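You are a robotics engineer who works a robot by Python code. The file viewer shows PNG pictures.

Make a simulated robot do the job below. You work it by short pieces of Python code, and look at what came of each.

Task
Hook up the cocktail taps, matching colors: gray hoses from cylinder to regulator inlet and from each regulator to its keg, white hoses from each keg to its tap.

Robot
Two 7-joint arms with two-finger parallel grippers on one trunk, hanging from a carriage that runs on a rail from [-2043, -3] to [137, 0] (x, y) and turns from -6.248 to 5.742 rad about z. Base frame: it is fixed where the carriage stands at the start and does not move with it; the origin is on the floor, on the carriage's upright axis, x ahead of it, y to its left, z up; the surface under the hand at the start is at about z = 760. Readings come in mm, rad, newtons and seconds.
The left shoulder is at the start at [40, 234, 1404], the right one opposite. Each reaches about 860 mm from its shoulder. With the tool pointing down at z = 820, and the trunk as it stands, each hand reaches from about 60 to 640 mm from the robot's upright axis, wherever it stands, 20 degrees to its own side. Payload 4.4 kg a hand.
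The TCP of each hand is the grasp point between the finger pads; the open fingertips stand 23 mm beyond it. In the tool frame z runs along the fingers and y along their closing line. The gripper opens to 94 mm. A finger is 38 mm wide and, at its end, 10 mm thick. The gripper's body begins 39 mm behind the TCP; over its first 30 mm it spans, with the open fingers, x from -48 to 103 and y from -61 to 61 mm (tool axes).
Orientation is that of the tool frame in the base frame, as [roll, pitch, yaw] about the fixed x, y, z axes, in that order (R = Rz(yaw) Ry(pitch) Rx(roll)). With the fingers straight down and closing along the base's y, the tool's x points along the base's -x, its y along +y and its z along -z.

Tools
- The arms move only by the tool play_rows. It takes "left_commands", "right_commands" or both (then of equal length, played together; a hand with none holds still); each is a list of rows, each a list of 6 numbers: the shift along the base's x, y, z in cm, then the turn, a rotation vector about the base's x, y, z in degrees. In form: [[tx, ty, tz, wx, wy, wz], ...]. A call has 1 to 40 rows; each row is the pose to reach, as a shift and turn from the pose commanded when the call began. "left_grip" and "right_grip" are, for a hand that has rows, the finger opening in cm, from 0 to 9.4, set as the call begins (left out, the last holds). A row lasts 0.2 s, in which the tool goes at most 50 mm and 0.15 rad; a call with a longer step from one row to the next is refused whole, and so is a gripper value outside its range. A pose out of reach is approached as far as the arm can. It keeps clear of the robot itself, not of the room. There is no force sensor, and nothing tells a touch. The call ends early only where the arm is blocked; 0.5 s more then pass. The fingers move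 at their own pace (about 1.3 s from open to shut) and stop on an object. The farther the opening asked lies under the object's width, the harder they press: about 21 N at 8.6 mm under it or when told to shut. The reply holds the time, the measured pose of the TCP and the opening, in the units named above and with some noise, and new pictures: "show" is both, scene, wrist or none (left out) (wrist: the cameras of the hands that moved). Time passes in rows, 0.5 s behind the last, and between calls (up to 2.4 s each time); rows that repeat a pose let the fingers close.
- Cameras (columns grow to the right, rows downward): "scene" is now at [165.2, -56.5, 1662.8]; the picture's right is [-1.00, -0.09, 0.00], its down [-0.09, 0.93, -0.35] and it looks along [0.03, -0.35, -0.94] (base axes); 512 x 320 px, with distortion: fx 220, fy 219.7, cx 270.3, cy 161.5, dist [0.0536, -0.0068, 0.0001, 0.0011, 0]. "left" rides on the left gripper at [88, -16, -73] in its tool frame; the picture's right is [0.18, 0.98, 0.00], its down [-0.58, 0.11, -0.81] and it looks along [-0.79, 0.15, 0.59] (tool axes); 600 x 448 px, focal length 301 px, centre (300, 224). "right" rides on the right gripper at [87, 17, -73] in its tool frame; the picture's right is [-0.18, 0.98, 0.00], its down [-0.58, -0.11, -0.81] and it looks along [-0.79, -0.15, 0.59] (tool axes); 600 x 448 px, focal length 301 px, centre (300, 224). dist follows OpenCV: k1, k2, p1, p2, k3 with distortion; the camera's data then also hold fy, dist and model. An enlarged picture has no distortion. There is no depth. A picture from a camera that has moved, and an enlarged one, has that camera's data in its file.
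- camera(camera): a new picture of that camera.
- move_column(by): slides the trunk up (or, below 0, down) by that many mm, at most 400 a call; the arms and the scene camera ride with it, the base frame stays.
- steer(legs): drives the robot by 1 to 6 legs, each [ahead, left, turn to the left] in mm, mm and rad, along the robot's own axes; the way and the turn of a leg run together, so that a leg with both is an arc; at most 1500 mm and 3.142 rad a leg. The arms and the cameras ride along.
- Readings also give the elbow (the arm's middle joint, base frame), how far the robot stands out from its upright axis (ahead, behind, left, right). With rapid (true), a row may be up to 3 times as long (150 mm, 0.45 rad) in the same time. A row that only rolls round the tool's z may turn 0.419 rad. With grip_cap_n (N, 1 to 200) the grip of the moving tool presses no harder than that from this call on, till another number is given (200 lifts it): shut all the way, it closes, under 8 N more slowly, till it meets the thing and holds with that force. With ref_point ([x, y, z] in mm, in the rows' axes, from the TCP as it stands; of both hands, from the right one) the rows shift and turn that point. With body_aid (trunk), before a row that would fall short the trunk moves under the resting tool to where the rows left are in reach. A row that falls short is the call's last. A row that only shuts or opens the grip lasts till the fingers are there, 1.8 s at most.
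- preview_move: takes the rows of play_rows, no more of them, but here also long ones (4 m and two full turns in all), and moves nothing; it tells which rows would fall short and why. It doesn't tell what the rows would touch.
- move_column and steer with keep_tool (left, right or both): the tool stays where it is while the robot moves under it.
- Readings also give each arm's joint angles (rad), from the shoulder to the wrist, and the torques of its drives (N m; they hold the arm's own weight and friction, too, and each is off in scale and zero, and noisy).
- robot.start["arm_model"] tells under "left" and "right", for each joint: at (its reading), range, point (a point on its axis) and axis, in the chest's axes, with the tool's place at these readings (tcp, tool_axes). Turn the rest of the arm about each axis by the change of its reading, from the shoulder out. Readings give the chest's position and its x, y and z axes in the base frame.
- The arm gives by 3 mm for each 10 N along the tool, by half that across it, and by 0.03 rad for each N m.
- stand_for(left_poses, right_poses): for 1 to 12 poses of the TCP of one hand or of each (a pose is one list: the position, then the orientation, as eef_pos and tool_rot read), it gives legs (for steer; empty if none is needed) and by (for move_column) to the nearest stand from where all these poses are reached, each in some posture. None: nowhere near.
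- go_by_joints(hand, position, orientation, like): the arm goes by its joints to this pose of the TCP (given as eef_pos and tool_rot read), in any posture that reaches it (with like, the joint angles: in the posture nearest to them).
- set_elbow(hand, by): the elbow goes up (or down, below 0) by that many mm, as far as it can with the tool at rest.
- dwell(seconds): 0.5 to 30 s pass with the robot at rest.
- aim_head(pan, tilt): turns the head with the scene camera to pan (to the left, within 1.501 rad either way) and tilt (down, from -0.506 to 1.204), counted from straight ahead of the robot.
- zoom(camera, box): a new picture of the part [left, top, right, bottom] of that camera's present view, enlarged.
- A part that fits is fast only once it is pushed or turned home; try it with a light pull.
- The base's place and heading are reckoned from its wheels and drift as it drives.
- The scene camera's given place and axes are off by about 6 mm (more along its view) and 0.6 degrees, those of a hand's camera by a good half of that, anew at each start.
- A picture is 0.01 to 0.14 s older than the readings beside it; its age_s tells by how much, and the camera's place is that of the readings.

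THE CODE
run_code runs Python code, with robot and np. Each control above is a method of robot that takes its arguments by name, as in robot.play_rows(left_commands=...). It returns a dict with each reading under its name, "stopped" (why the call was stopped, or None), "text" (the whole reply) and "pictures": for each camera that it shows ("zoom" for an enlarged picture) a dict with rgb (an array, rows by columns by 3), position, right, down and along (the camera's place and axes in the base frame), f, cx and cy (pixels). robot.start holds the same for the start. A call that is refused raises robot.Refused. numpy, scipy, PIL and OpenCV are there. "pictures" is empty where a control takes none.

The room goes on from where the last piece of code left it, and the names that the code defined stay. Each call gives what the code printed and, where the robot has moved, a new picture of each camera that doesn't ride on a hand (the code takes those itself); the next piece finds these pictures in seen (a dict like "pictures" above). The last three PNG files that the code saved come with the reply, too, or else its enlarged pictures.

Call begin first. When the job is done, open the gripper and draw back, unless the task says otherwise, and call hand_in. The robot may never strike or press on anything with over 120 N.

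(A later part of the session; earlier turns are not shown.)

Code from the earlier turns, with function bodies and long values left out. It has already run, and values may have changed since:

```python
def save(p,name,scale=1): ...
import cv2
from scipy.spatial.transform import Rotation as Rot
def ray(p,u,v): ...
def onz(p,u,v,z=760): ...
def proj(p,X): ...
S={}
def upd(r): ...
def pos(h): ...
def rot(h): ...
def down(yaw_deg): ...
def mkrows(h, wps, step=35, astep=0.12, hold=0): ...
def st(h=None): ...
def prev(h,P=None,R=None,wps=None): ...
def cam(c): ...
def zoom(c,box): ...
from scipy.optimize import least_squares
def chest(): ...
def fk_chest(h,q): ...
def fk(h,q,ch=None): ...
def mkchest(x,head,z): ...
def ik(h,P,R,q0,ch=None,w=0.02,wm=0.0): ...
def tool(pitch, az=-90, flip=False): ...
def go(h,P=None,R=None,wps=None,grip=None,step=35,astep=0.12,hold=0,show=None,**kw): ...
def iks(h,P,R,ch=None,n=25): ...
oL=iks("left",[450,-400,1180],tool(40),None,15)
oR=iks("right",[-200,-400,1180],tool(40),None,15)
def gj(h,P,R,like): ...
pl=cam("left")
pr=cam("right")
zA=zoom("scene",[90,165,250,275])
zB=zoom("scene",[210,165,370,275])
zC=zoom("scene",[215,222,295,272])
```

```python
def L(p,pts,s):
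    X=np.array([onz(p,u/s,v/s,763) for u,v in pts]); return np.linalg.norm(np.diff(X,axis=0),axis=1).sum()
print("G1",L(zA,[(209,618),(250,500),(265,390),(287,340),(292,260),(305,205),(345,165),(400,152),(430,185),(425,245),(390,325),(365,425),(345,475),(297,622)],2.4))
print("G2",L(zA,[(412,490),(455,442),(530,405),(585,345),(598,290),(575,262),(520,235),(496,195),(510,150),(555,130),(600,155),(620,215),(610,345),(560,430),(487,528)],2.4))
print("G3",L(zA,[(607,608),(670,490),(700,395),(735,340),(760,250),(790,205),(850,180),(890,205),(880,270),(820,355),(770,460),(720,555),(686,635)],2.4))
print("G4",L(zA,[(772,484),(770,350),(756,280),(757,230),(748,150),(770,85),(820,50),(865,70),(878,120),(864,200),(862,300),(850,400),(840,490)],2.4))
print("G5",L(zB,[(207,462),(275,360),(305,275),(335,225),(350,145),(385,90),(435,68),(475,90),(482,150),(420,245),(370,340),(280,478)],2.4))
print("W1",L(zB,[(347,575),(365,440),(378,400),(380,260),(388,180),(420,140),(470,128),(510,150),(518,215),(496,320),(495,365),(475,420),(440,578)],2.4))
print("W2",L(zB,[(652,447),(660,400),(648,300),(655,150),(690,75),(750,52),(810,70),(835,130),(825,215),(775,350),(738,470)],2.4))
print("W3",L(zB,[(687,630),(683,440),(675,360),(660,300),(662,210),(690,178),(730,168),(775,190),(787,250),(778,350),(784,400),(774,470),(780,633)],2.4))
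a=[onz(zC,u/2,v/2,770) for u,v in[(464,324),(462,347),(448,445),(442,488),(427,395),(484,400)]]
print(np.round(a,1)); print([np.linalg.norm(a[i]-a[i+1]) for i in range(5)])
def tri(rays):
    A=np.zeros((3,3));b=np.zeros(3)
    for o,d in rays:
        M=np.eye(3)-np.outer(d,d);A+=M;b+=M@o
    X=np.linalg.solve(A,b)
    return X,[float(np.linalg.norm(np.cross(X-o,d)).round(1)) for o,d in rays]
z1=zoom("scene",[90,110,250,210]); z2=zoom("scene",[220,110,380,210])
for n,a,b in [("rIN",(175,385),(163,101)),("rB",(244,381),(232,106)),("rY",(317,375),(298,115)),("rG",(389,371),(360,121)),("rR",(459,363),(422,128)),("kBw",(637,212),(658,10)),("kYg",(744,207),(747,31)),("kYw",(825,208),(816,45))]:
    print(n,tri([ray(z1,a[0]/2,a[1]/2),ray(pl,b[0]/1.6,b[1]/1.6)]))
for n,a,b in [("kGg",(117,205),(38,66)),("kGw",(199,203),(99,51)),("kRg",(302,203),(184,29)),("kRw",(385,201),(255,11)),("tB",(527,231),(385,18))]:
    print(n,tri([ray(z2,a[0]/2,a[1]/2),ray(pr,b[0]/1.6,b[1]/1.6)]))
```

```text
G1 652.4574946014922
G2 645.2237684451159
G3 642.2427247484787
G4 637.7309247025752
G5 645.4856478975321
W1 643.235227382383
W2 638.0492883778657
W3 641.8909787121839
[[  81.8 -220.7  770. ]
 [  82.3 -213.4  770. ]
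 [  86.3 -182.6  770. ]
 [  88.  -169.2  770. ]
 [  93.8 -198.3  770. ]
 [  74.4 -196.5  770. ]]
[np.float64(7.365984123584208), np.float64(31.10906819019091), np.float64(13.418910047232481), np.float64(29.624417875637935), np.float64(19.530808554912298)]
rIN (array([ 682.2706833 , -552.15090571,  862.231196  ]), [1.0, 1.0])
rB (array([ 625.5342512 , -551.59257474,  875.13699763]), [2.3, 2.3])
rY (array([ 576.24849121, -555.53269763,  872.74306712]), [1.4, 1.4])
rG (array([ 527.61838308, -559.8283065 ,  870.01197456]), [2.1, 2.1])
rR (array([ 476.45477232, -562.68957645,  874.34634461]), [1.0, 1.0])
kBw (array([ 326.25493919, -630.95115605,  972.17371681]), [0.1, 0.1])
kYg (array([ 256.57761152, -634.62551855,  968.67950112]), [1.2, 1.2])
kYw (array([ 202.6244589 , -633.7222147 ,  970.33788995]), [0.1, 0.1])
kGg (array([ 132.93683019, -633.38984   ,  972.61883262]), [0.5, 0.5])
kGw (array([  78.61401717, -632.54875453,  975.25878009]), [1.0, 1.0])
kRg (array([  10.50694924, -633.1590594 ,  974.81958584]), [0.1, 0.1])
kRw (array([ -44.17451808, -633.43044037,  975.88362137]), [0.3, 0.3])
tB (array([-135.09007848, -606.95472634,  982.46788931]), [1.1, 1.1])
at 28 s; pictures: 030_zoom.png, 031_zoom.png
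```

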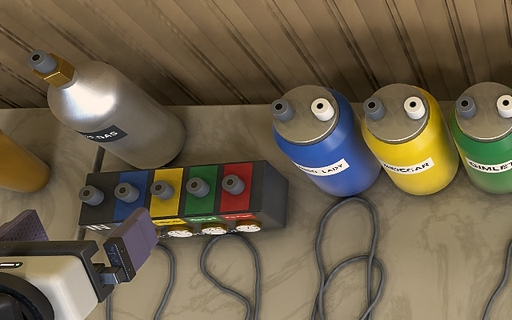

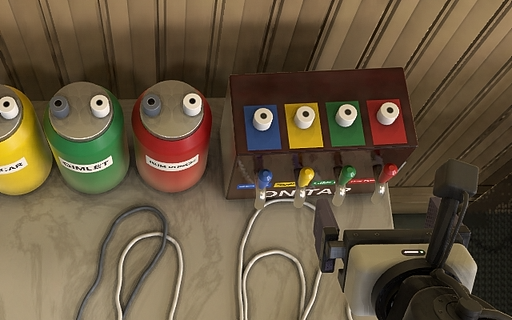

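```python
def mount(h,p):
    R=rot(h).as_matrix(); return R.T@(p["position"]-pos(h)), Rot.from_matrix(R.T@np.c_[p["right"],p["down"],p["along"]])
for h in["left","right"]:
    for i in range(2):
        p=cam(h); t,R=mount(h,p); print(h,t.round(2),R.as_rotvec().round(4))
r=robot.move_column(by=-100); upd(r); st()
go("left",[290,-560,1090],tool(10)); go("right",[-150,-540,1100],tool(10)); st()
for h in["left","right"]:
    p=cam(h); t,R=mount(h,p); print(h,t.round(2),R.as_rotvec().round(4)); save(p,h+".png",1.6)
pl=cam("left"); u,v=proj(pl,[326,-632,973]); z=zoom("left",[u-50,v-37,u+50,v+37]); save(z,"z.png",1.3); print(z["f"],z["rgb"].shape,z["position"],pl["position"],z["along"],pl["along"])
```

```text
left [ 88.29 -18.69 -73.8 ] [-0.7776 -0.6462  1.2764]
left [ 88.29 -18.69 -73.8 ] [-0.7776 -0.6462  1.2764]
right [ 87.99  15.13 -71.96] [-0.6775 -0.8178  1.6114]
right [ 87.99  15.13 -71.96] [-0.6775 -0.8178  1.6114]
left [ 449.8 -400.2 1080.5] [179.7 -50.  -89.8] grip 93.9 q [0.197, 1.466, -1.021, 2.058, -0.234, -0.586, -1.421] elbow [601.7, -74.5, 1392.1]
right [-200.1 -401.8 1080.3] [-180.   -50.   -90.2] grip 94.0 q [0.419, 0.864, -1.206, 2.251, -0.168, -1.312, -1.77] elbow [-506.0, -154.5, 1215.6]
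left [ 287.9 -558.9 1090. ] [179.9 -80.2 -90. ] grip 93.9 q [0.358, 0.827, -0.918, 1.773, -0.742, -0.756, -1.459] elbow [491.6, -157.2, 1206.1]
right [-149.2 -541.5 1100.8] [178.2 -80.3 -87.8] grip 94.0 q [0.518, 0.597, -1.173, 1.82, -0.712, -1.054, -1.588] elbow [-423.9, -209.4, 1174.9]
left [ 87.94 -17.86 -71.72] [-0.7775 -0.6477  1.2757]
right [ 88.26  16.36 -71.75] [-0.6772 -0.8164  1.6108]
1806.5 (448, 600, 3) [ 305.9 -503.3 1188.9] [ 305.9 -503.3 1188.9] [-0.1483 -0.4471 -0.8821] [-0.1483 -0.4471 -0.8821]
at 33 s; pictures: scene, left.png, right.png, z.png
```

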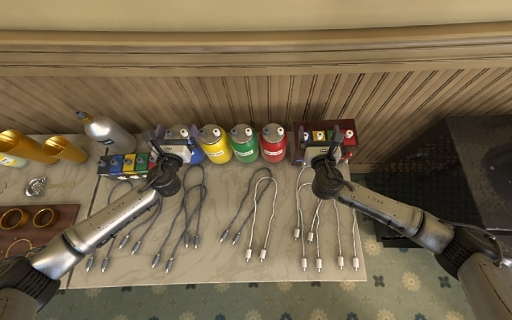

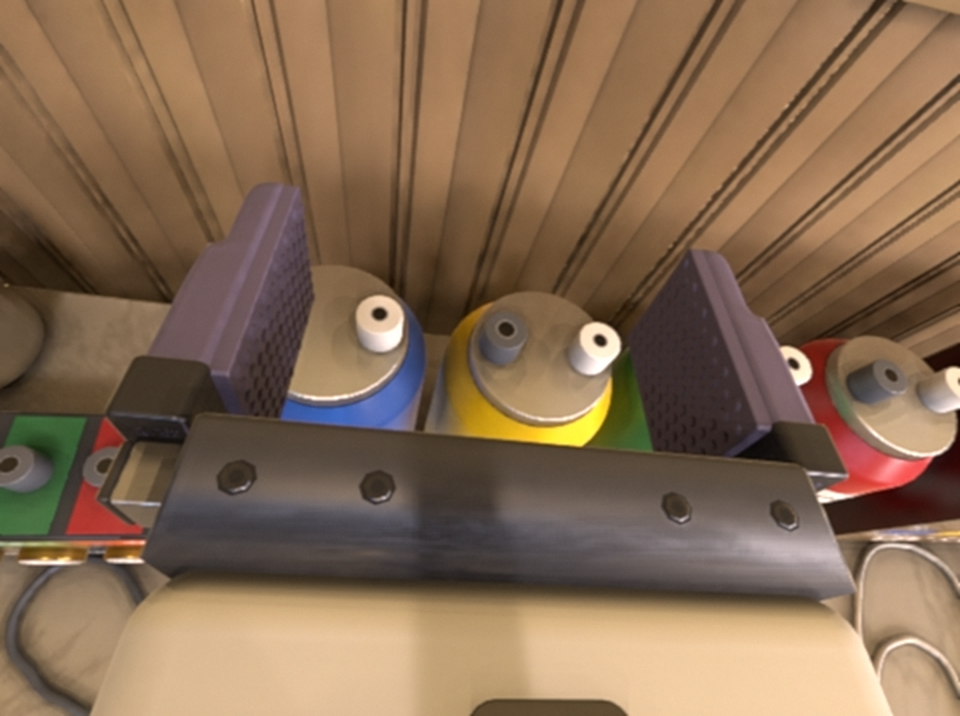

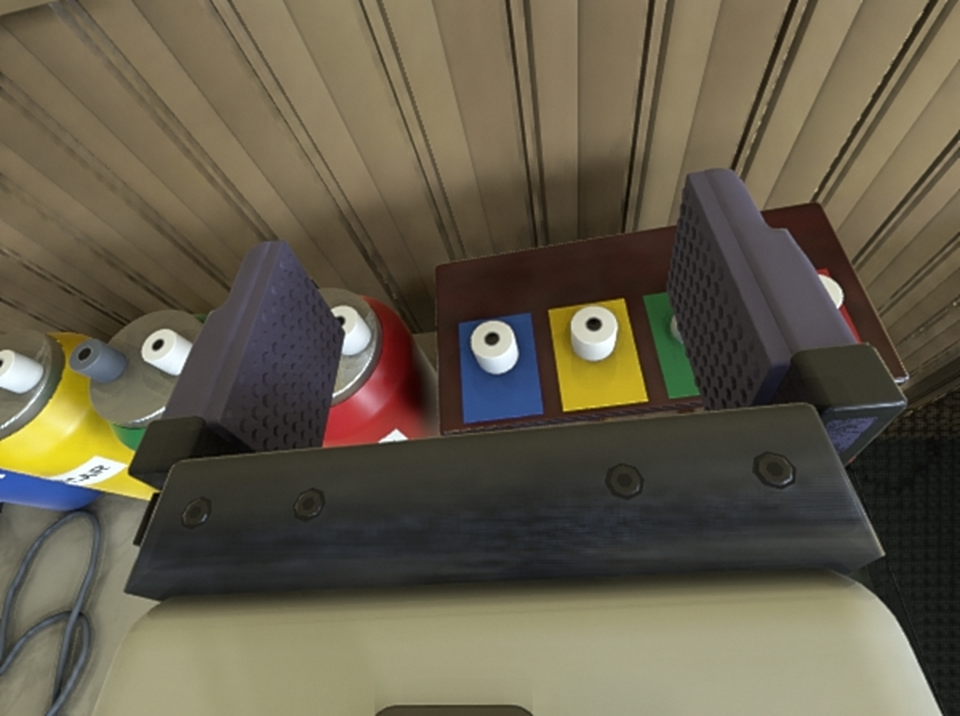

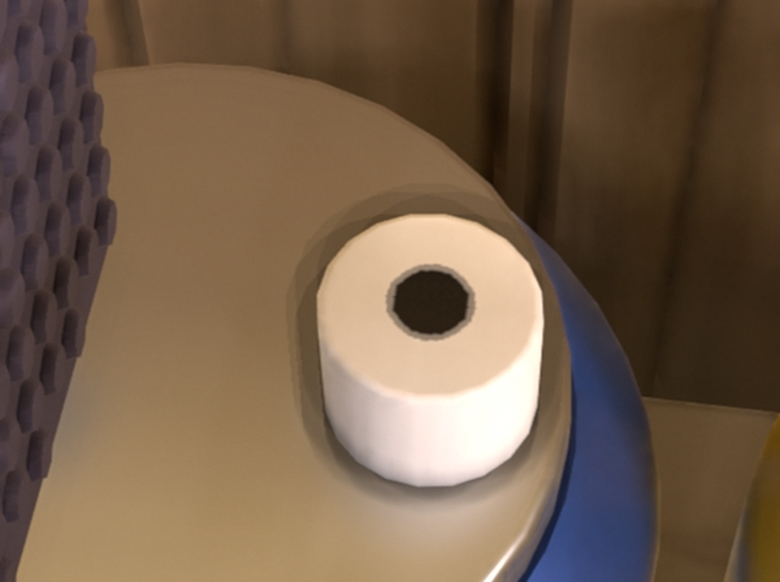

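```python
def findhole(p,X,rad=3.5,search=7.0,dbg=None):
    # dark blob nearest to projection of X
    c=proj(p,X); d=np.linalg.norm(np.array(X)-p["position"]); s=p["f"]/d
    g=cv2.GaussianBlur(p["rgb"].astype(np.float32).mean(2),(0,0),0.8)
    R=int((search+rad*2)*s); u0,v0=int(c[0])-R,int(c[1])-R
    H,W=g.shape; u0=max(u0,0); v0=max(v0,0); sub=g[v0:int(c[1])+R,u0:int(c[0])+R]
    if sub.size<100: return None
    best=None
    for th in np.linspace(sub.min()+4,np.percentile(sub,90),24):
        n,lab,stt,cen=cv2.connectedComponentsWithStats((sub<th).astype(np.uint8))
        for i in range(1,n):
            x,y,w,h_,a=stt[i]
            if x==0 or y==0 or x+w>=sub.shape[1] or y+h_>=sub.shape[0]: continue
            m=(lab==i).astype(np.uint8); cs,_=cv2.findContours(m,cv2.RETR_EXTERNAL,cv2.CHAIN_APPROX_NONE)
            if len(cs[0])<8: continue
            (ex,ey),(a1,a2),_=cv2.fitEllipse(cs[0]); big=max(a1,a2)/s
            if not 5.5<big<10.5: continue
            fill=cv2.contourArea(cs[0])/(np.pi*a1*a2/4)
            if not 0.93<fill<1.05 or min(a1,a2)/max(a1,a2)<0.35: continue
            ring=cv2.dilate(m,np.ones((int(2.4*s)|1,)*2,np.uint8)).astype(bool)&~cv2.dilate(m,np.ones((int(1.0*s)|1,)*2,np.uint8)).astype(bool)
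            if ring.sum()<5: continue
            lo_=np.median(sub[m>0]); hi_=np.percentile(sub[ring],30)
            sc=(hi_-lo_)/(hi_+10)-abs(th-(lo_+hi_)/2)/(hi_-lo_+1)*0.3-np.hypot(ex+u0-c[0],ey+v0-c[1])/s*0.01
            if best is None or sc>best[0]: best=(sc,ex+u0+0.5,ey+v0+0.5,big)
    return best
for i in range(6):
    upd(robot.dwell(seconds=1.0)); pl=cam("left"); z=zoom("left",[u-50,v-37,u+50,v+37])
    print(pos("left"),pl["position"],mount("left",pl)[0].round(2),S["chest position"],S["robot x, y, heading"],np.round(findhole(z,[326,-632,973]),2))
print(z["cx"],z["cy"],int(u-50),int(v-37),int(u+50),int(v+37))
```

```text
[ 288.4 -559.1 1090.2] [ 306.3 -503.5 1189.1] [ 87.93 -17.96 -71.68] [1.2, -0.7, 1452.5] [2.4, -0.7, -1.577] [  0.77 326.93 227.62   8.26]
[ 288.3 -559.1 1090.2] [ 306.3 -503.5 1189.1] [ 87.93 -18.06 -71.68] [1.2, -0.7, 1452.5] [2.4, -0.7, -1.577] [  0.77 326.63 227.39   8.29]
[ 288.3 -559.1 1090.2] [ 306.3 -503.5 1189.1] [ 87.93 -17.92 -71.72] [1.2, -0.7, 1452.5] [2.4, -0.7, -1.577] [  0.77 326.56 227.42   8.29]
[ 288.3 -559.1 1090.2] [ 306.3 -503.5 1189.1] [ 87.93 -18.06 -71.68] [1.2, -0.7, 1452.5] [2.4, -0.7, -1.577] [  0.77 326.56 227.45   8.28]
[ 288.3 -559.1 1090.2] [ 306.3 -503.5 1189.1] [ 87.93 -18.06 -71.68] [1.2, -0.7, 1452.5] [2.4, -0.7, -1.577] [  0.77 326.61 227.42   8.28]
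[ 288.3 -559.1 1090.2] [ 306.3 -503.5 1189.1] [ 87.93 -18.06 -71.68] [1.2, -0.7, 1452.5] [2.4, -0.7, -1.577] [  0.77 326.57 227.44   8.28]
708.0 398.0 182 158 282 232
at 39 s; pictures: scene, 055_zoom.png, 058_zoom.png, 061_zoom.png
```

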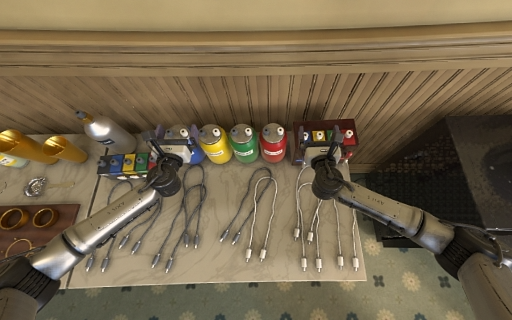

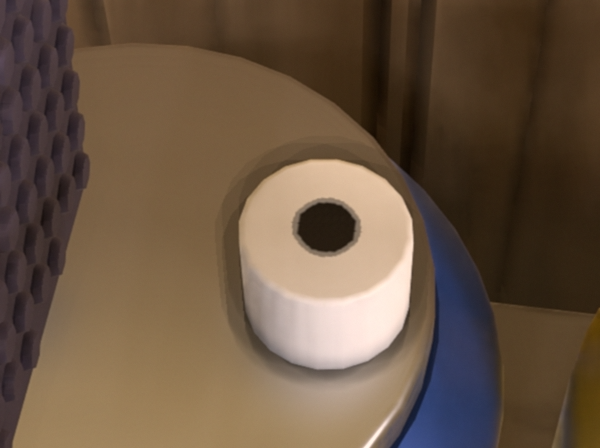

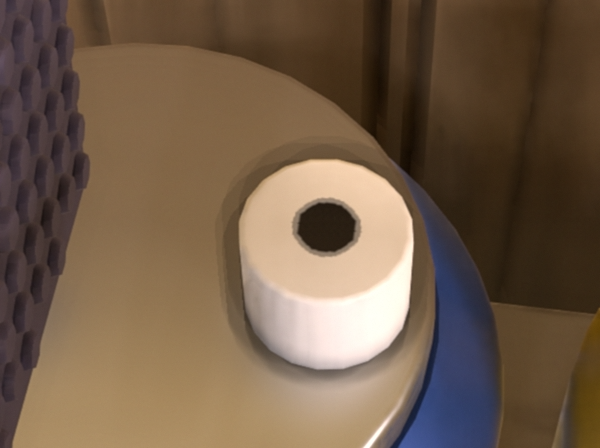

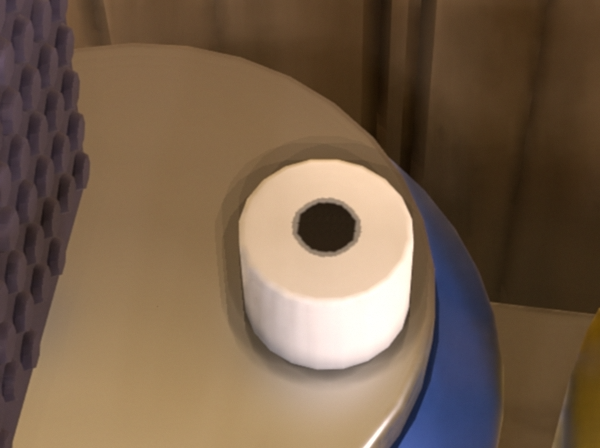

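```python
SOCK={"rIN":[680,-550,872],"rB":[626,-552,872],"rY":[576,-555,872],"rG":[527,-559,872],"rR":[477,-563,872],
"kBg":[380,-631,973],"kBw":[326,-631,973],"kYg":[257,-633,973],"kYw":[203,-633,973],"kGg":[133,-633,973],"kGw":[79,-633,973],"kRg":[10,-633,973],"kRw":[-44,-633,973]}
for n,uv in [("tB",(527,231)),("tY",(611,227)),("tG",(695,223)),("tR",(780,219))]:
    SOCK[n]=onz(z2,uv[0]/2,uv[1]/2,982)
SOCK={k:np.array(v,float) for k,v in SOCK.items()}
MASK={}
for h,polys in {"left":[[(255,185),(300,185),(315,300),(282,418),(110,410),(150,350),(215,240)],[(690,250),(725,255),(845,470),(650,455),(628,340)],[(110,410),(845,470),(900,716),(80,716)]],
 "right":[[(245,240),(285,240),(345,330),(322,450),(130,470),(215,310)],[(685,170),(740,168),(905,400),(705,410),(668,290)],[(130,470),(905,400),(950,716),(70,716)]]}.items():
    m=np.zeros((448,600),np.uint8)
    for pl_ in polys: cv2.fillPoly(m,[np.int32(np.array(pl_)/1.6)],1)
    MASK[h]=cv2.dilate(m,np.ones((21,21),np.uint8))
OBS=[]
def zoomat(c,p,X,half=50):
    u,v=proj(p,X); H,W=p["rgb"].shape[:2]; hv=half*H/W
    u=np.clip(u,half,W-half); v=np.clip(v,hv,H-hv)
    return zoom(c,[round(u-half),round(v-hv),round(u+half),round(v+hv)])
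def sight(h,names=None,maxd=380,verbose=True):
    p=cam(h); got=[]
    for n in names or SOCK:
        X=SOCK[n]; d=X-p["position"]
        if np.linalg.norm(d)>maxd or d@p["along"]<20 or -d[2]/np.linalg.norm(d)<0.5: continue
        u,v=proj(p,X)
        if not(20<u<580 and 20<v<428) or MASK[h][int(v),int(u)]: continue
        z=zoomat(h,p,X); b=findhole(z,X)
        if b is None or b[0]<0.2: continue
        OBS.append(dict(h=h,n=n,xy=np.array([(b[1]-z["cx"])/z["f"],(b[2]-z["cy"])/z["f"]]),cp=p["position"].copy(),cR=np.c_[p["right"],p["down"],p["along"]],eP=pos(h),eR=rot(h).as_matrix(),t=S["time"],dia=b[3]))
        got.append((n,round(b[0],2),round(b[3],1)))
    if verbose: print(h,got)
    return p
def roll(R,a): return R*Rot.from_euler("z",np.radians(a))
sight("left"); sight("right")
for P,R in [([230,-620,1060],tool(10)),([290,-600,1080],tool(35)),([200,-560,1070],tool(15,-120)),([330,-570,1070],roll(tool(15,-90),25)),([330,-600,1100],roll(tool(20,-70),-25))]:
    go("left",P,R,hold=2); sight("left")
for P,R in [([-165,-600,1070],tool(10)),([-220,-580,1090],tool(35)),([-100,-550,1080],tool(15,-60)),([-180,-550,1080],roll(tool(15,-90),25)),([-240,-570,1100],roll(tool(20,-110),-25))]:
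    go("right",P,R,hold=2); sight("right")
st(); save(cam("left"),"a.png"); save(cam("right"),"b.png")
```

```text
left [('kBw', np.float64(0.76), np.float64(8.3)), ('kYg', np.float64(0.58), np.float64(9.3)), ('kYw', np.float64(0.8), np.float64(8.2))]
right [('kGw', np.float64(0.79), np.float64(10.3)), ('tB', np.float64(0.76), np.float64(7.7)), ('tY', np.float64(0.79), np.float64(8.1))]
left [('kYg', np.float64(0.36), np.float64(9.7)), ('kYw', np.float64(0.69), np.float64(8.1))]
left [('kBw', np.float64(0.65), np.float64(8.5)), ('kYg', np.float64(0.33), np.float64(9.6)), ('kGw', np.float64(0.61), np.float64(10.5))]
left [('kYw', np.float64(0.83), np.float64(8.3)), ('kGg', np.float64(0.65), np.float64(9.6)), ('kGw', np.float64(0.81), np.float64(8.4)), ('kRg', np.float64(0.53), np.float64(10.5)), ('kRw', np.float64(0.69), np.float64(9.8))]
left [('kBg', np.float64(0.53), np.float64(9.5)), ('kBw', np.float64(0.75), np.float64(8.1)), ('kYw', np.float64(0.59), np.float64(10.4))]
left [('kBw', np.float64(0.67), np.float64(8.2))]
right [('tB', np.float64(0.71), np.float64(7.8)), ('tY', np.float64(0.68), np.float64(8.0))]
right [('kRw', np.float64(0.69), np.float64(9.6)), ('tY', np.float64(0.69), np.float64(7.8)), ('tG', np.float64(0.68), np.float64(8.1))]
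right [('kGw', np.float64(0.79), np.float64(8.9)), ('kRg', np.float64(0.59), np.float64(10.0)), ('kRw', np.float64(0.79), np.float64(8.3)), ('tB', np.float64(0.7), np.float64(8.6))]
right [('kRw', np.float64(0.78), np.float64(8.2)), ('tB', np.float64(0.77), np.float64(7.7)), ('tY', np.float64(0.84), np.float64(8.3))]
right [('tG', np.float64(0.68), np.float64(8.0)), ('tR', np.float64(0.65), np.float64(7.9))]
left [ 329.7 -599.2 1099. ] [130.9 -58.3 -16.6] grip 93.9 q [0.304, 0.586, -0.548, 1.691, -0.424, -0.962, -1.497] elbow [427.3, -165.7, 1155.0]
right [-240.9 -570.3 1098.7] [130.7 -58.2 -56.1] grip 94.0 q [0.517, 0.613, -1.004, 1.768, -0.452, -1.265, -2.112] elbow [-430.7, -210.1, 1181.2]
at 55 s; pictures: scene, a.png, b.png
```

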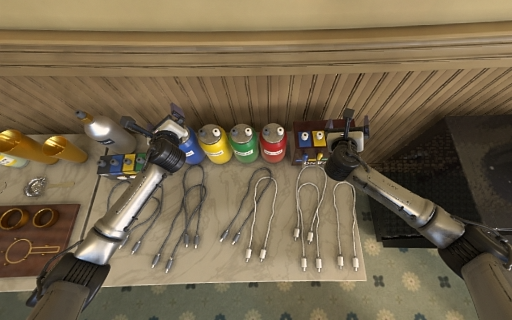

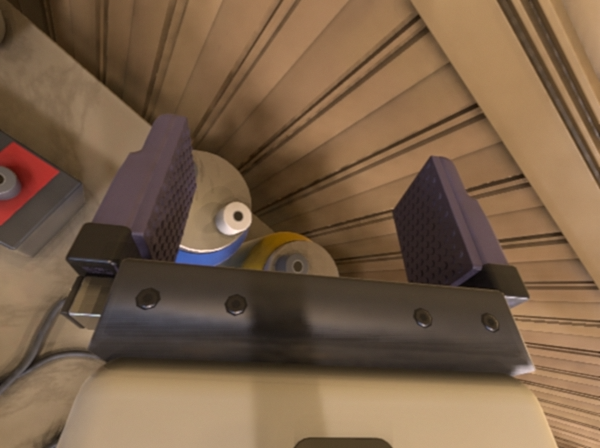

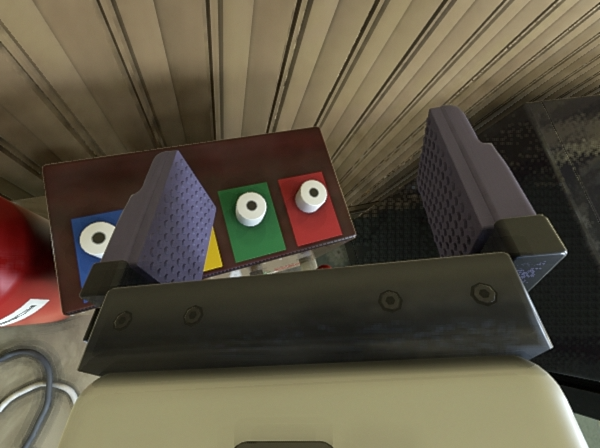

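```python
np.set_printoptions(suppress=True,linewidth=160)
MT={};MR={}
for h in["left","right"]:
    o=list({x["t"]:x for x in OBS if x["h"]==h}.values())
    T=np.array([x["eR"].T@(x["cp"]-x["eP"]) for x in o]); RR=Rot.from_matrix([x["eR"].T@x["cR"] for x in o])
    MT[h]=T.mean(0); MR[h]=RR.mean().as_matrix(); print(h,T.mean(0),T.std(0),(RR*RR.mean().inv()).as_rotvec().std(0))
def BA(obs,use="cam",verbose=True):
    names=sorted({o["n"] for o in obs})
    def res(x,raw=False):
        out=[]
        for o in obs:
            k=0 if o["h"]=="left" else 6
            if use=="cam": cp,cR=o["cp"],o["cR"]
            else: cp,cR=o["eP"]+o["eR"]@MT[o["h"]],o["eR"]@MR[o["h"]]
            cp=cp+cR@x[k:k+3]; cR=cR@Rot.from_rotvec(x[k+3:k+6]/1000).as_matrix()
            i=12+3*names.index(o["n"]); c=cR.T@(x[i:i+3]-cp)
            out.append(c[:2]-o["xy"]*c[2])
        out=np.array(out)
        if raw: return out
        pr=np.r_[x[0:3]/3,x[3:6]/6,x[6:9]/3,x[9:12]/6,(x[12:]-x0[12:])/20]*0.3
        return np.r_[out.ravel(),pr]
    x0=np.r_[np.zeros(12),np.concatenate([SOCK[n] for n in names])]
    s=least_squares(res,x0,loss="soft_l1",f_scale=0.5)
    R_=res(s.x,True)
    if verbose:
        print(use,"rms",np.sqrt((R_**2).mean()).round(3),"max",np.abs(R_).max().round(2),"L",s.x[:6].round(2),"R",s.x[6:12].round(2))
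        for i,n in enumerate(names): print("  ",n,s.x[12+3*i:15+3*i].round(2),sum(o["n"]==n for o in obs))
    return s.x,names,R_
x,names,R_=BA(OBS,"cam"); _=BA(OBS,"eef")
```

```text
left [ 88.04186409 -16.81054207 -72.12604652] [0.83603546 1.17600057 0.72502209] [0.00113453 0.0006682  0.00081406]
right [ 87.84872039  15.89370469 -71.77036617] [0.70090542 0.62328443 0.80037435] [0.0013981  0.0014559  0.00094357]
cam rms 0.325 max 0.96 L [-2.06 -2.01  0.93 -1.99 -0.54 -4.52] R [ -0.38  -2.18   2.46 -11.66   1.83   6.8 ]
   kBg [ 377.58 -632.33  972.88] 1
   kBw [ 325.29 -634.75  970.36] 4
   kGg [ 137.5  -634.08  971.28] 1
   kGw [  81.1  -636.76  966.92] 4
   kRg [  13.27 -636.96  966.72] 2
   kRw [ -40.63 -637.03  966.83] 4
   kYg [ 258.49 -635.29  970.76] 3
   kYw [ 204.11 -636.13  968.02] 4
   tB [-133.23 -612.94  969.3 ] 4
   tG [-243.04 -616.19  969.05] 2
   tR [-294.01 -614.68  979.09] 1
   tY [-188.01 -614.5   969.27] 4
eef rms 0.336 max 0.96 L [-2.03 -1.7  -3.52 -4.99  0.01 -0.24] R [-2.5   2.65  2.55  2.77  3.65  5.22]
   kBg [ 379.49 -632.26  973.5 ] 1
   kBw [ 326.25 -634.4   969.54] 4
   kGg [ 136.28 -633.71  971.69] 1
   kGw [  80.58 -634.76  968.97] 4
   kRg [  12.68 -634.31  969.82] 2
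   kRw [ -41.06 -634.24  970.11] 4
   kYg [ 257.65 -634.08  969.96] 3
   kYw [ 204.09 -633.28  971.83] 4
   tB [-131.61 -611.29  969.84] 4
   tG [-241.43 -615.89  964.7 ] 2
   tR [-292.59 -613.03  977.98] 1
   tY [-185.93 -613.93  967.98] 4
at 55 s; pictures: none, as the robot has not moved
```

```python
for i,n in enumerate(names):
    if sum(o["n"]==n for o in OBS)>1: SOCK[n]=x[12+3*i:15+3*i].copy()
for n in ["tB","tY","tG","tR"]: SOCK[n][2]=969
SOCK["tR"]=np.array([-298,-617.5,969.]); SOCK["kBg"]=np.array([380,-634,969.]); SOCK["kGg"]=np.array([136,-635,969.])
go("left",wps=[([330,-520,1100],tool(15)),([310,-430,1020],tool(15))],hold=2)
go("right",wps=[([-200,-500,1110],tool(15)),([-150,-400,1060],tool(15))],hold=2)
pl=cam("left"); pr=cam("right"); save(pl,"a.png",1.5); save(pr,"b.png",1.5)
ps=cam("scene"); save(zoomat("scene",ps,[90,-420,765],42),"c.png",2)
```

```text
at 60 s; pictures: scene, a.png, b.png, c.png
```

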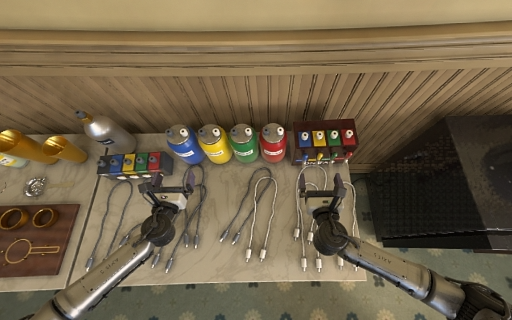

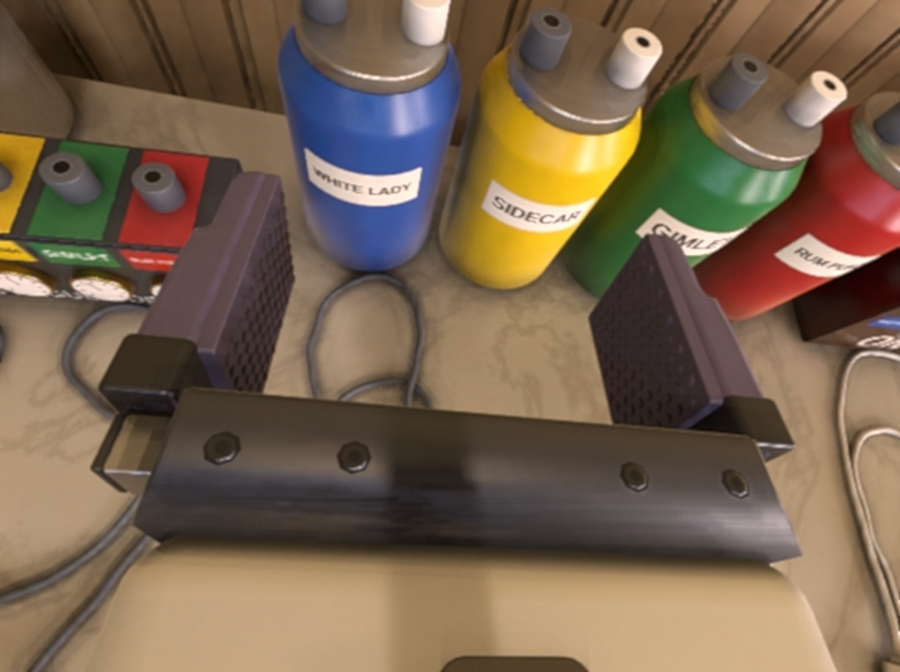

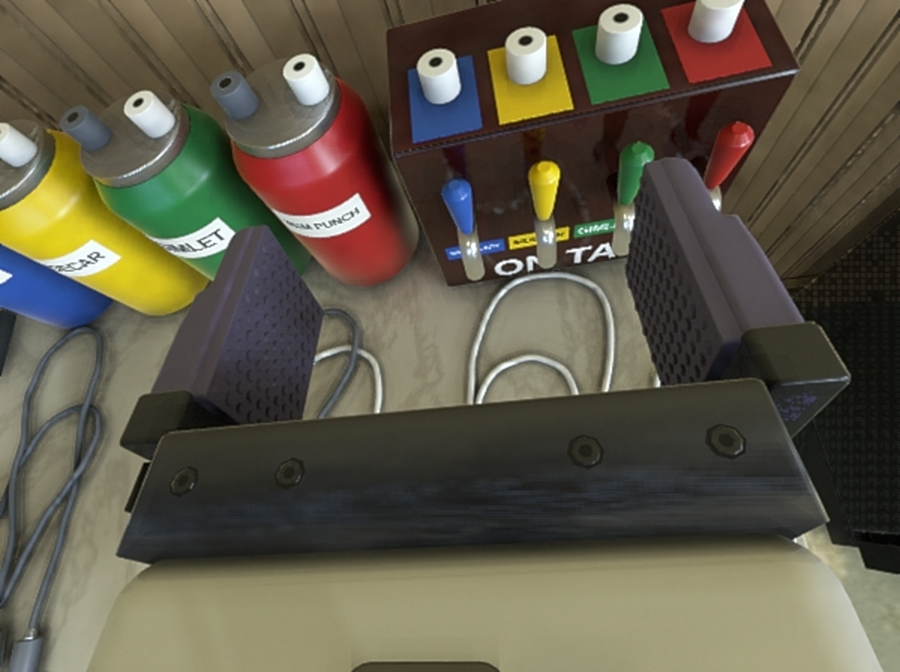

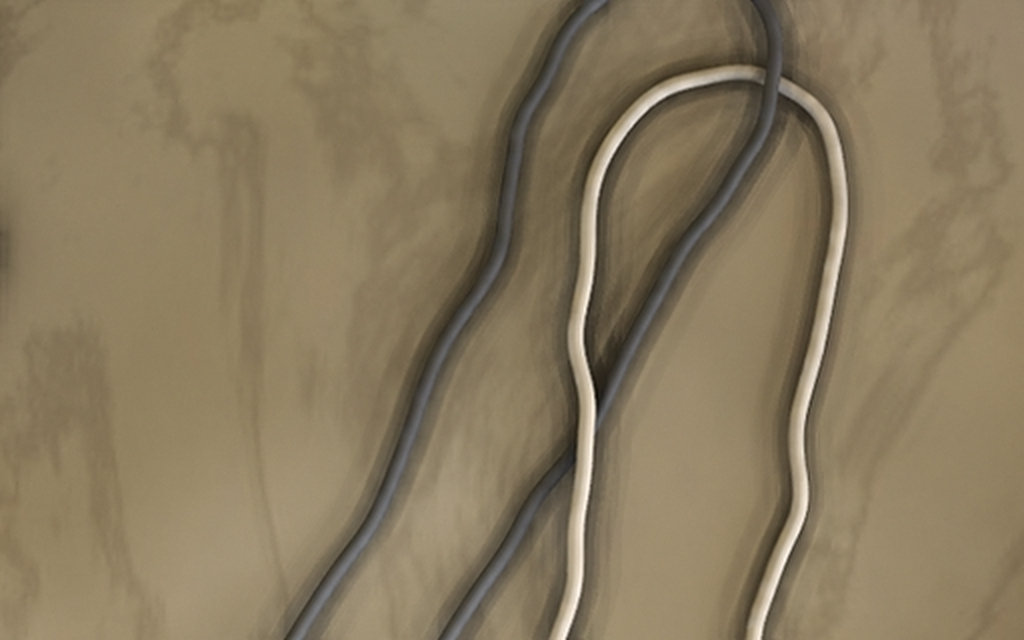

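```python
go("left",[310,-330,940],tool(5),hold=2)
go("right",[40,-330,940],tool(5),hold=2)
pl=cam("left"); pr=cam("right"); st()
save(zoomat("left",pl,[320,-400,765],110),"a.png",1.6)
save(zoomat("right",pr,[60,-420,765],110),"b.png",1.6)
```

```text
left [ 308.3 -327.   939.9] [-177.1  -85.2  -93.3] grip 93.9 q [-0.337, 0.71, -0.67, 1.66, -1.744, -0.84, -0.799] elbow [464.3, 31.9, 1166.1]
right [  39.8 -329.2  939.4] [178.6 -85.1 -88.7] grip 94.0 q [0.061, 0.108, -1.288, 1.36, -1.485, -1.239, -1.29] elbow [-246.3, -67.5, 1078.3]
at 64 s; pictures: scene, a.png, b.png
```

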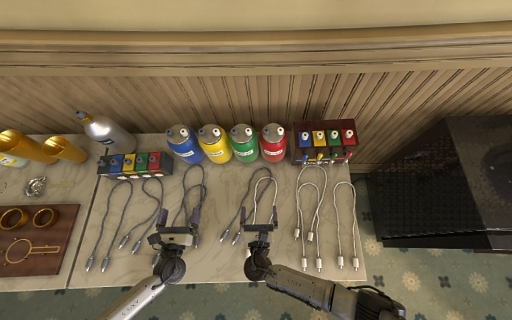

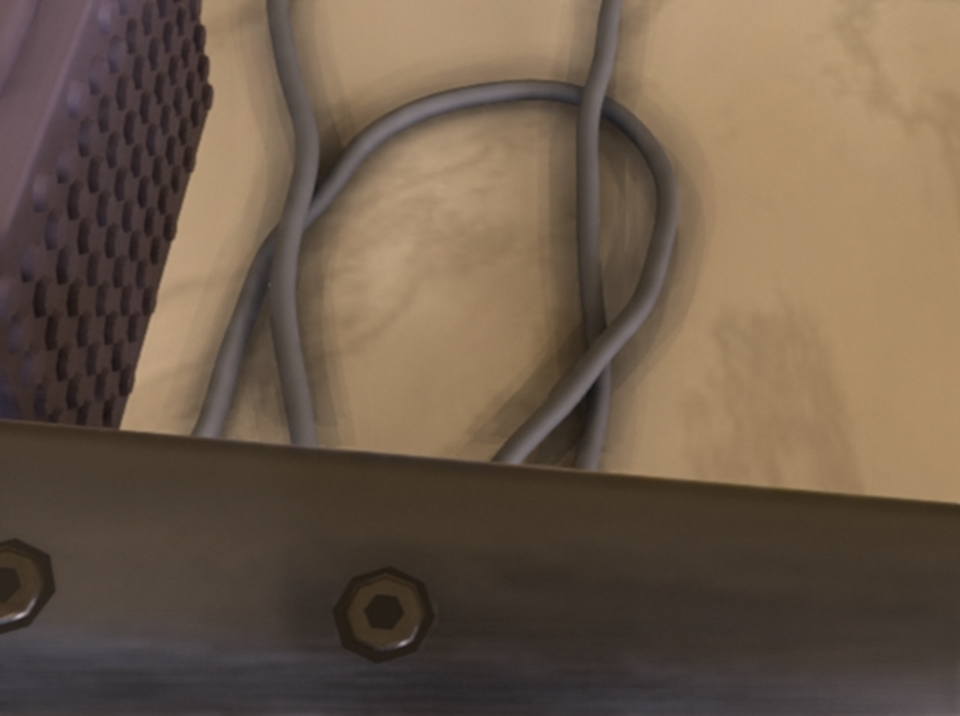

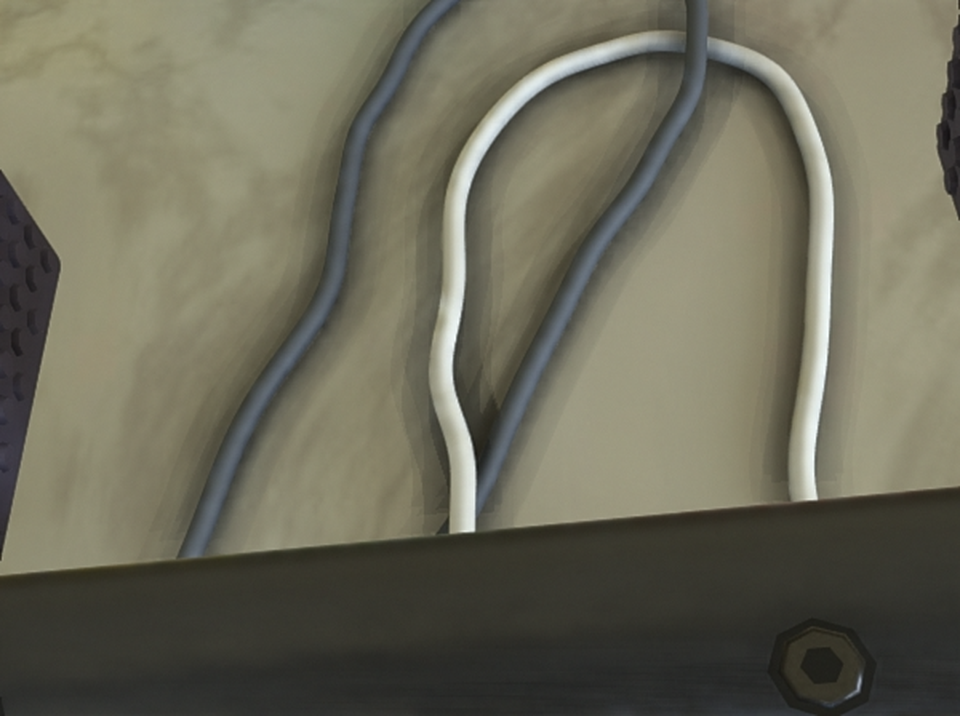

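```python
go("left",[380,-330,1050],tool(20),hold=1)
print(prev("right",wps=[([-150,-280,960],tool(30)),([-275,-200,900],tool(90))])["text"])
go("right",wps=[([-150,-280,960],tool(30)),([-275,-200,900],tool(90))],hold=2); st("right")
pr=cam("right"); save(pr,"a.png",1.5)
zz=zoomat("right",pr,[-290,-172,770],60); save(zz,"b.png",1.5)
```

```text
every row is in reach
every row is in reach
right [-275.8 -199.4  901.6] [-179.8   -0.1  -89.8] grip 94.0 q [0.073, 0.979, -1.166, 2.032, 0.443, -1.147, -2.018] elbow [-530.9, -64.2, 1224.2]
at 68 s; pictures: scene, a.png, b.png
```

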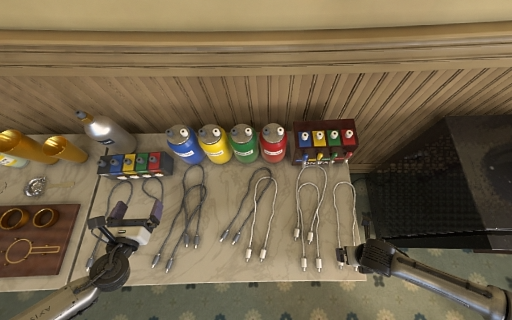

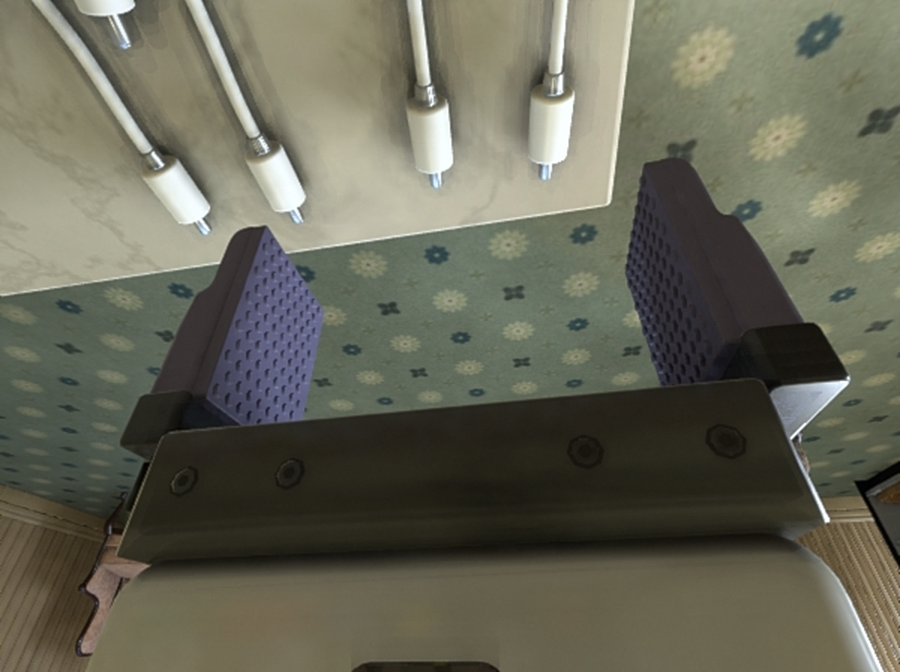

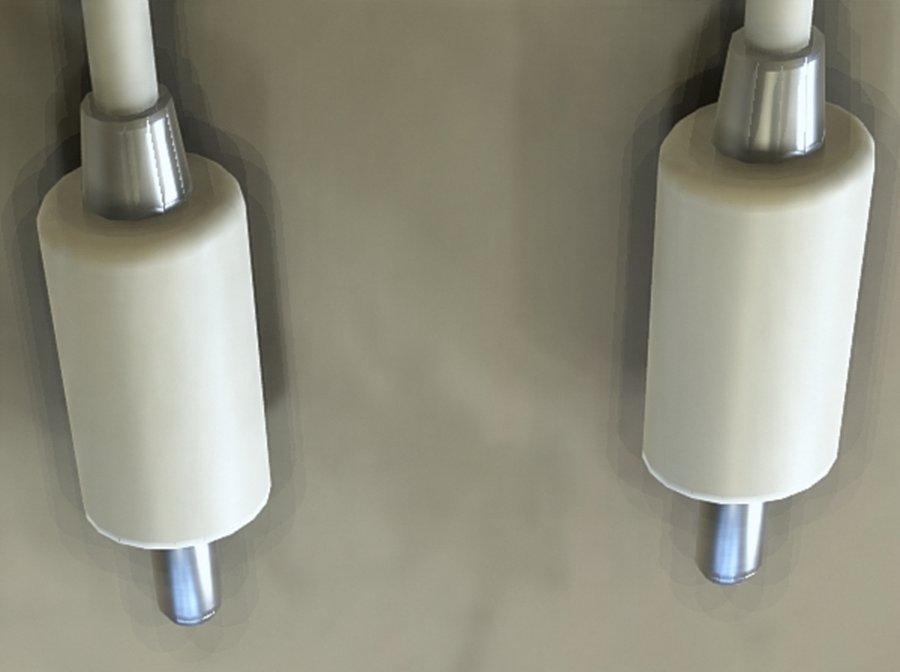

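```python
CAL={"left":x[0:6].copy(),"right":x[6:12].copy()}
def BA2(obs,verbose=True):
    # average of the two pose sources
    names=sorted({o["n"] for o in obs})
    frames=sorted({(o["h"],o["t"]) for o in obs})
    fi=[frames.index((o["h"],o["t"])) for o in obs]; ni=[names.index(o["n"]) for o in obs]
    cp0=np.array([(o["cp"]+o["eP"]+o["eR"]@MT[o["h"]])/2 for o in obs]); cR0=np.array([o["cR"] for o in obs]); xy=np.array([o["xy"] for o in obs])
    hi=np.array([0 if o["h"]=="left" else 1 for o in obs]); nF=len(frames); nN=len(names)
    X0=np.array([SOCK[n] for n in names])
    def res(x,raw=False):
        c_=x[:12].reshape(2,6); X=x[12:12+3*nN].reshape(-1,3); F=x[12+3*nN:].reshape(-1,3)
        cp=cp0+np.einsum("nij,nj->ni",cR0,c_[hi,:3])+F[fi]
        cR=cR0@Rot.from_rotvec(c_[hi,3:]/1000).as_matrix()
        c=np.einsum("nji,nj->ni",cR,X[ni]-cp); e=c[:,:2]-xy*c[:,2:]
        if raw: return e
        kz=[X[i,2] for i,n in enumerate(names) if n[0]=="k"]; tz=[X[i,2] for i,n in enumerate(names) if n[0]=="t"]; rz=[X[i,2] for i,n in enumerate(names) if n[0]=="r"]
        ex=np.concatenate([(np.array(a)-np.mean(a))/0.2 for a in (kz,tz,rz) if a])
        return np.r_[e.ravel()/0.2,c_[:,:3].ravel()/2.5,c_[:,3:].ravel()/5,F.ravel()/0.45,(X-X0).ravel()/20,ex]
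    x0=np.r_[np.zeros(12),X0.ravel(),np.zeros(3*nF)]
    s=least_squares(res,x0,loss="soft_l1",f_scale=2); e=res(s.x,True)
    sd=np.sqrt(np.diag(np.linalg.inv(s.jac.T@s.jac)))
    if verbose:
        print("rms",np.sqrt((e**2).mean()).round(3),"max",np.abs(e).max().round(2),"frame sd",s.x[12+3*nN:].std().round(2)); print("L",s.x[:6].round(2),sd[:6].round(2),"\nR",s.x[6:12].round(2),sd[6:12].round(2))
        for i,n in enumerate(names): print("  ",n,s.x[12+3*i:15+3*i].round(2),sd[12+3*i:15+3*i].round(2),sum(o["n"]==n for o in obs))
    return s.x,names
x,names=BA2(OBS)
CAL={"left":x[0:6].copy(),"right":x[6:12].copy()}
for i,n in enumerate(names): SOCK[n]=x[12+3*i:15+3*i].copy()
def fix(h,p):
    # picture with calibrated camera pose; also the fused tool pose
    q=dict(p); cR=np.c_[p["right"],p["down"],p["along"]]; U,_,Vt=np.linalg.svd(cR); cR=U@Vt
    tR=cR@MR[h].T; cp=(p["position"]+pos(h)+tR@MT[h])/2
    q["tP"]=cp-tR@MT[h]; q["tR"]=tR
    q["position"]=cp+cR@CAL[h][:3]; R2=cR@Rot.from_rotvec(CAL[h][3:]/1000).as_matrix()
    q["right"],q["down"],q["along"]=R2.T
    return q
def hcam(h): return fix(h,cam(h))
def hzoom(h,p,X,half=50): return fix(h,zoomat(h,p,X,half))
V=[fix("right",zz)]
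for P,R in [([-275,-200,900],tool(40)),([-275,-130,860],tool(40)),([-230,-170,850],tool(80,-60)),([-300,-175,840],tool(90))]:
    go("right",P,R,hold=2); p=hcam("right"); V.append(hzoom("right",p,[-275,-172,770],70))
def montage(ims,name,cols=2,scale=1):
    ims=[i["rgb"] if isinstance(i,dict) else i for i in ims]; H=max(i.shape[0] for i in ims); W=max(i.shape[1] for i in ims)
    M=np.zeros((H*((len(ims)+cols-1)//cols),W*cols,3),np.uint8)
    for k,i in enumerate(ims): M[k//cols*H:k//cols*H+i.shape[0],k%cols*W:k%cols*W+i.shape[1]]=i
    save({"rgb":M},name,scale)
montage(V[1:],"a.png")
```

```text
rms 0.05 max 0.19 frame sd 0.21
L [-1.59 -1.62 -1.43 -1.12 -0.24 -2.17] [0.92 1.03 0.79 3.35 2.75 2.08] 
R [-1.09 -0.21  1.59 -4.25 -0.98  6.75] [1.04 1.08 0.77 3.23 2.88 2.16]
   kBg [ 379.3  -634.84  969.62] [0.73 0.85 0.72] 1
   kBw [ 325.33 -635.06  969.61] [0.58 0.75 0.71] 4
   kGg [ 135.45 -635.49  969.62] [0.69 0.71 0.72] 1
   kGw [  81.46 -635.67  969.54] [0.76 0.69 0.7 ] 4
   kRg [  13.62 -635.78  969.65] [0.79 0.71 0.7 ] 2
   kRw [ -40.27 -635.89  969.65] [0.78 0.72 0.71] 4
   kYg [ 257.42 -635.2   969.63] [0.57 0.71 0.71] 3
   kYw [ 203.44 -635.28  969.62] [0.58 0.7  0.72] 4
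   tB [-131.82 -612.74  969.4 ] [0.75 0.78 0.87] 4
   tG [-241.7  -616.11  969.35] [0.88 0.83 0.89] 2
   tR [-296.62 -617.78  969.36] [1.09 0.91 0.89] 1
   tY [-186.73 -614.4   969.32] [0.79 0.8  0.87] 4
at 76 s; pictures: scene, a.png
```

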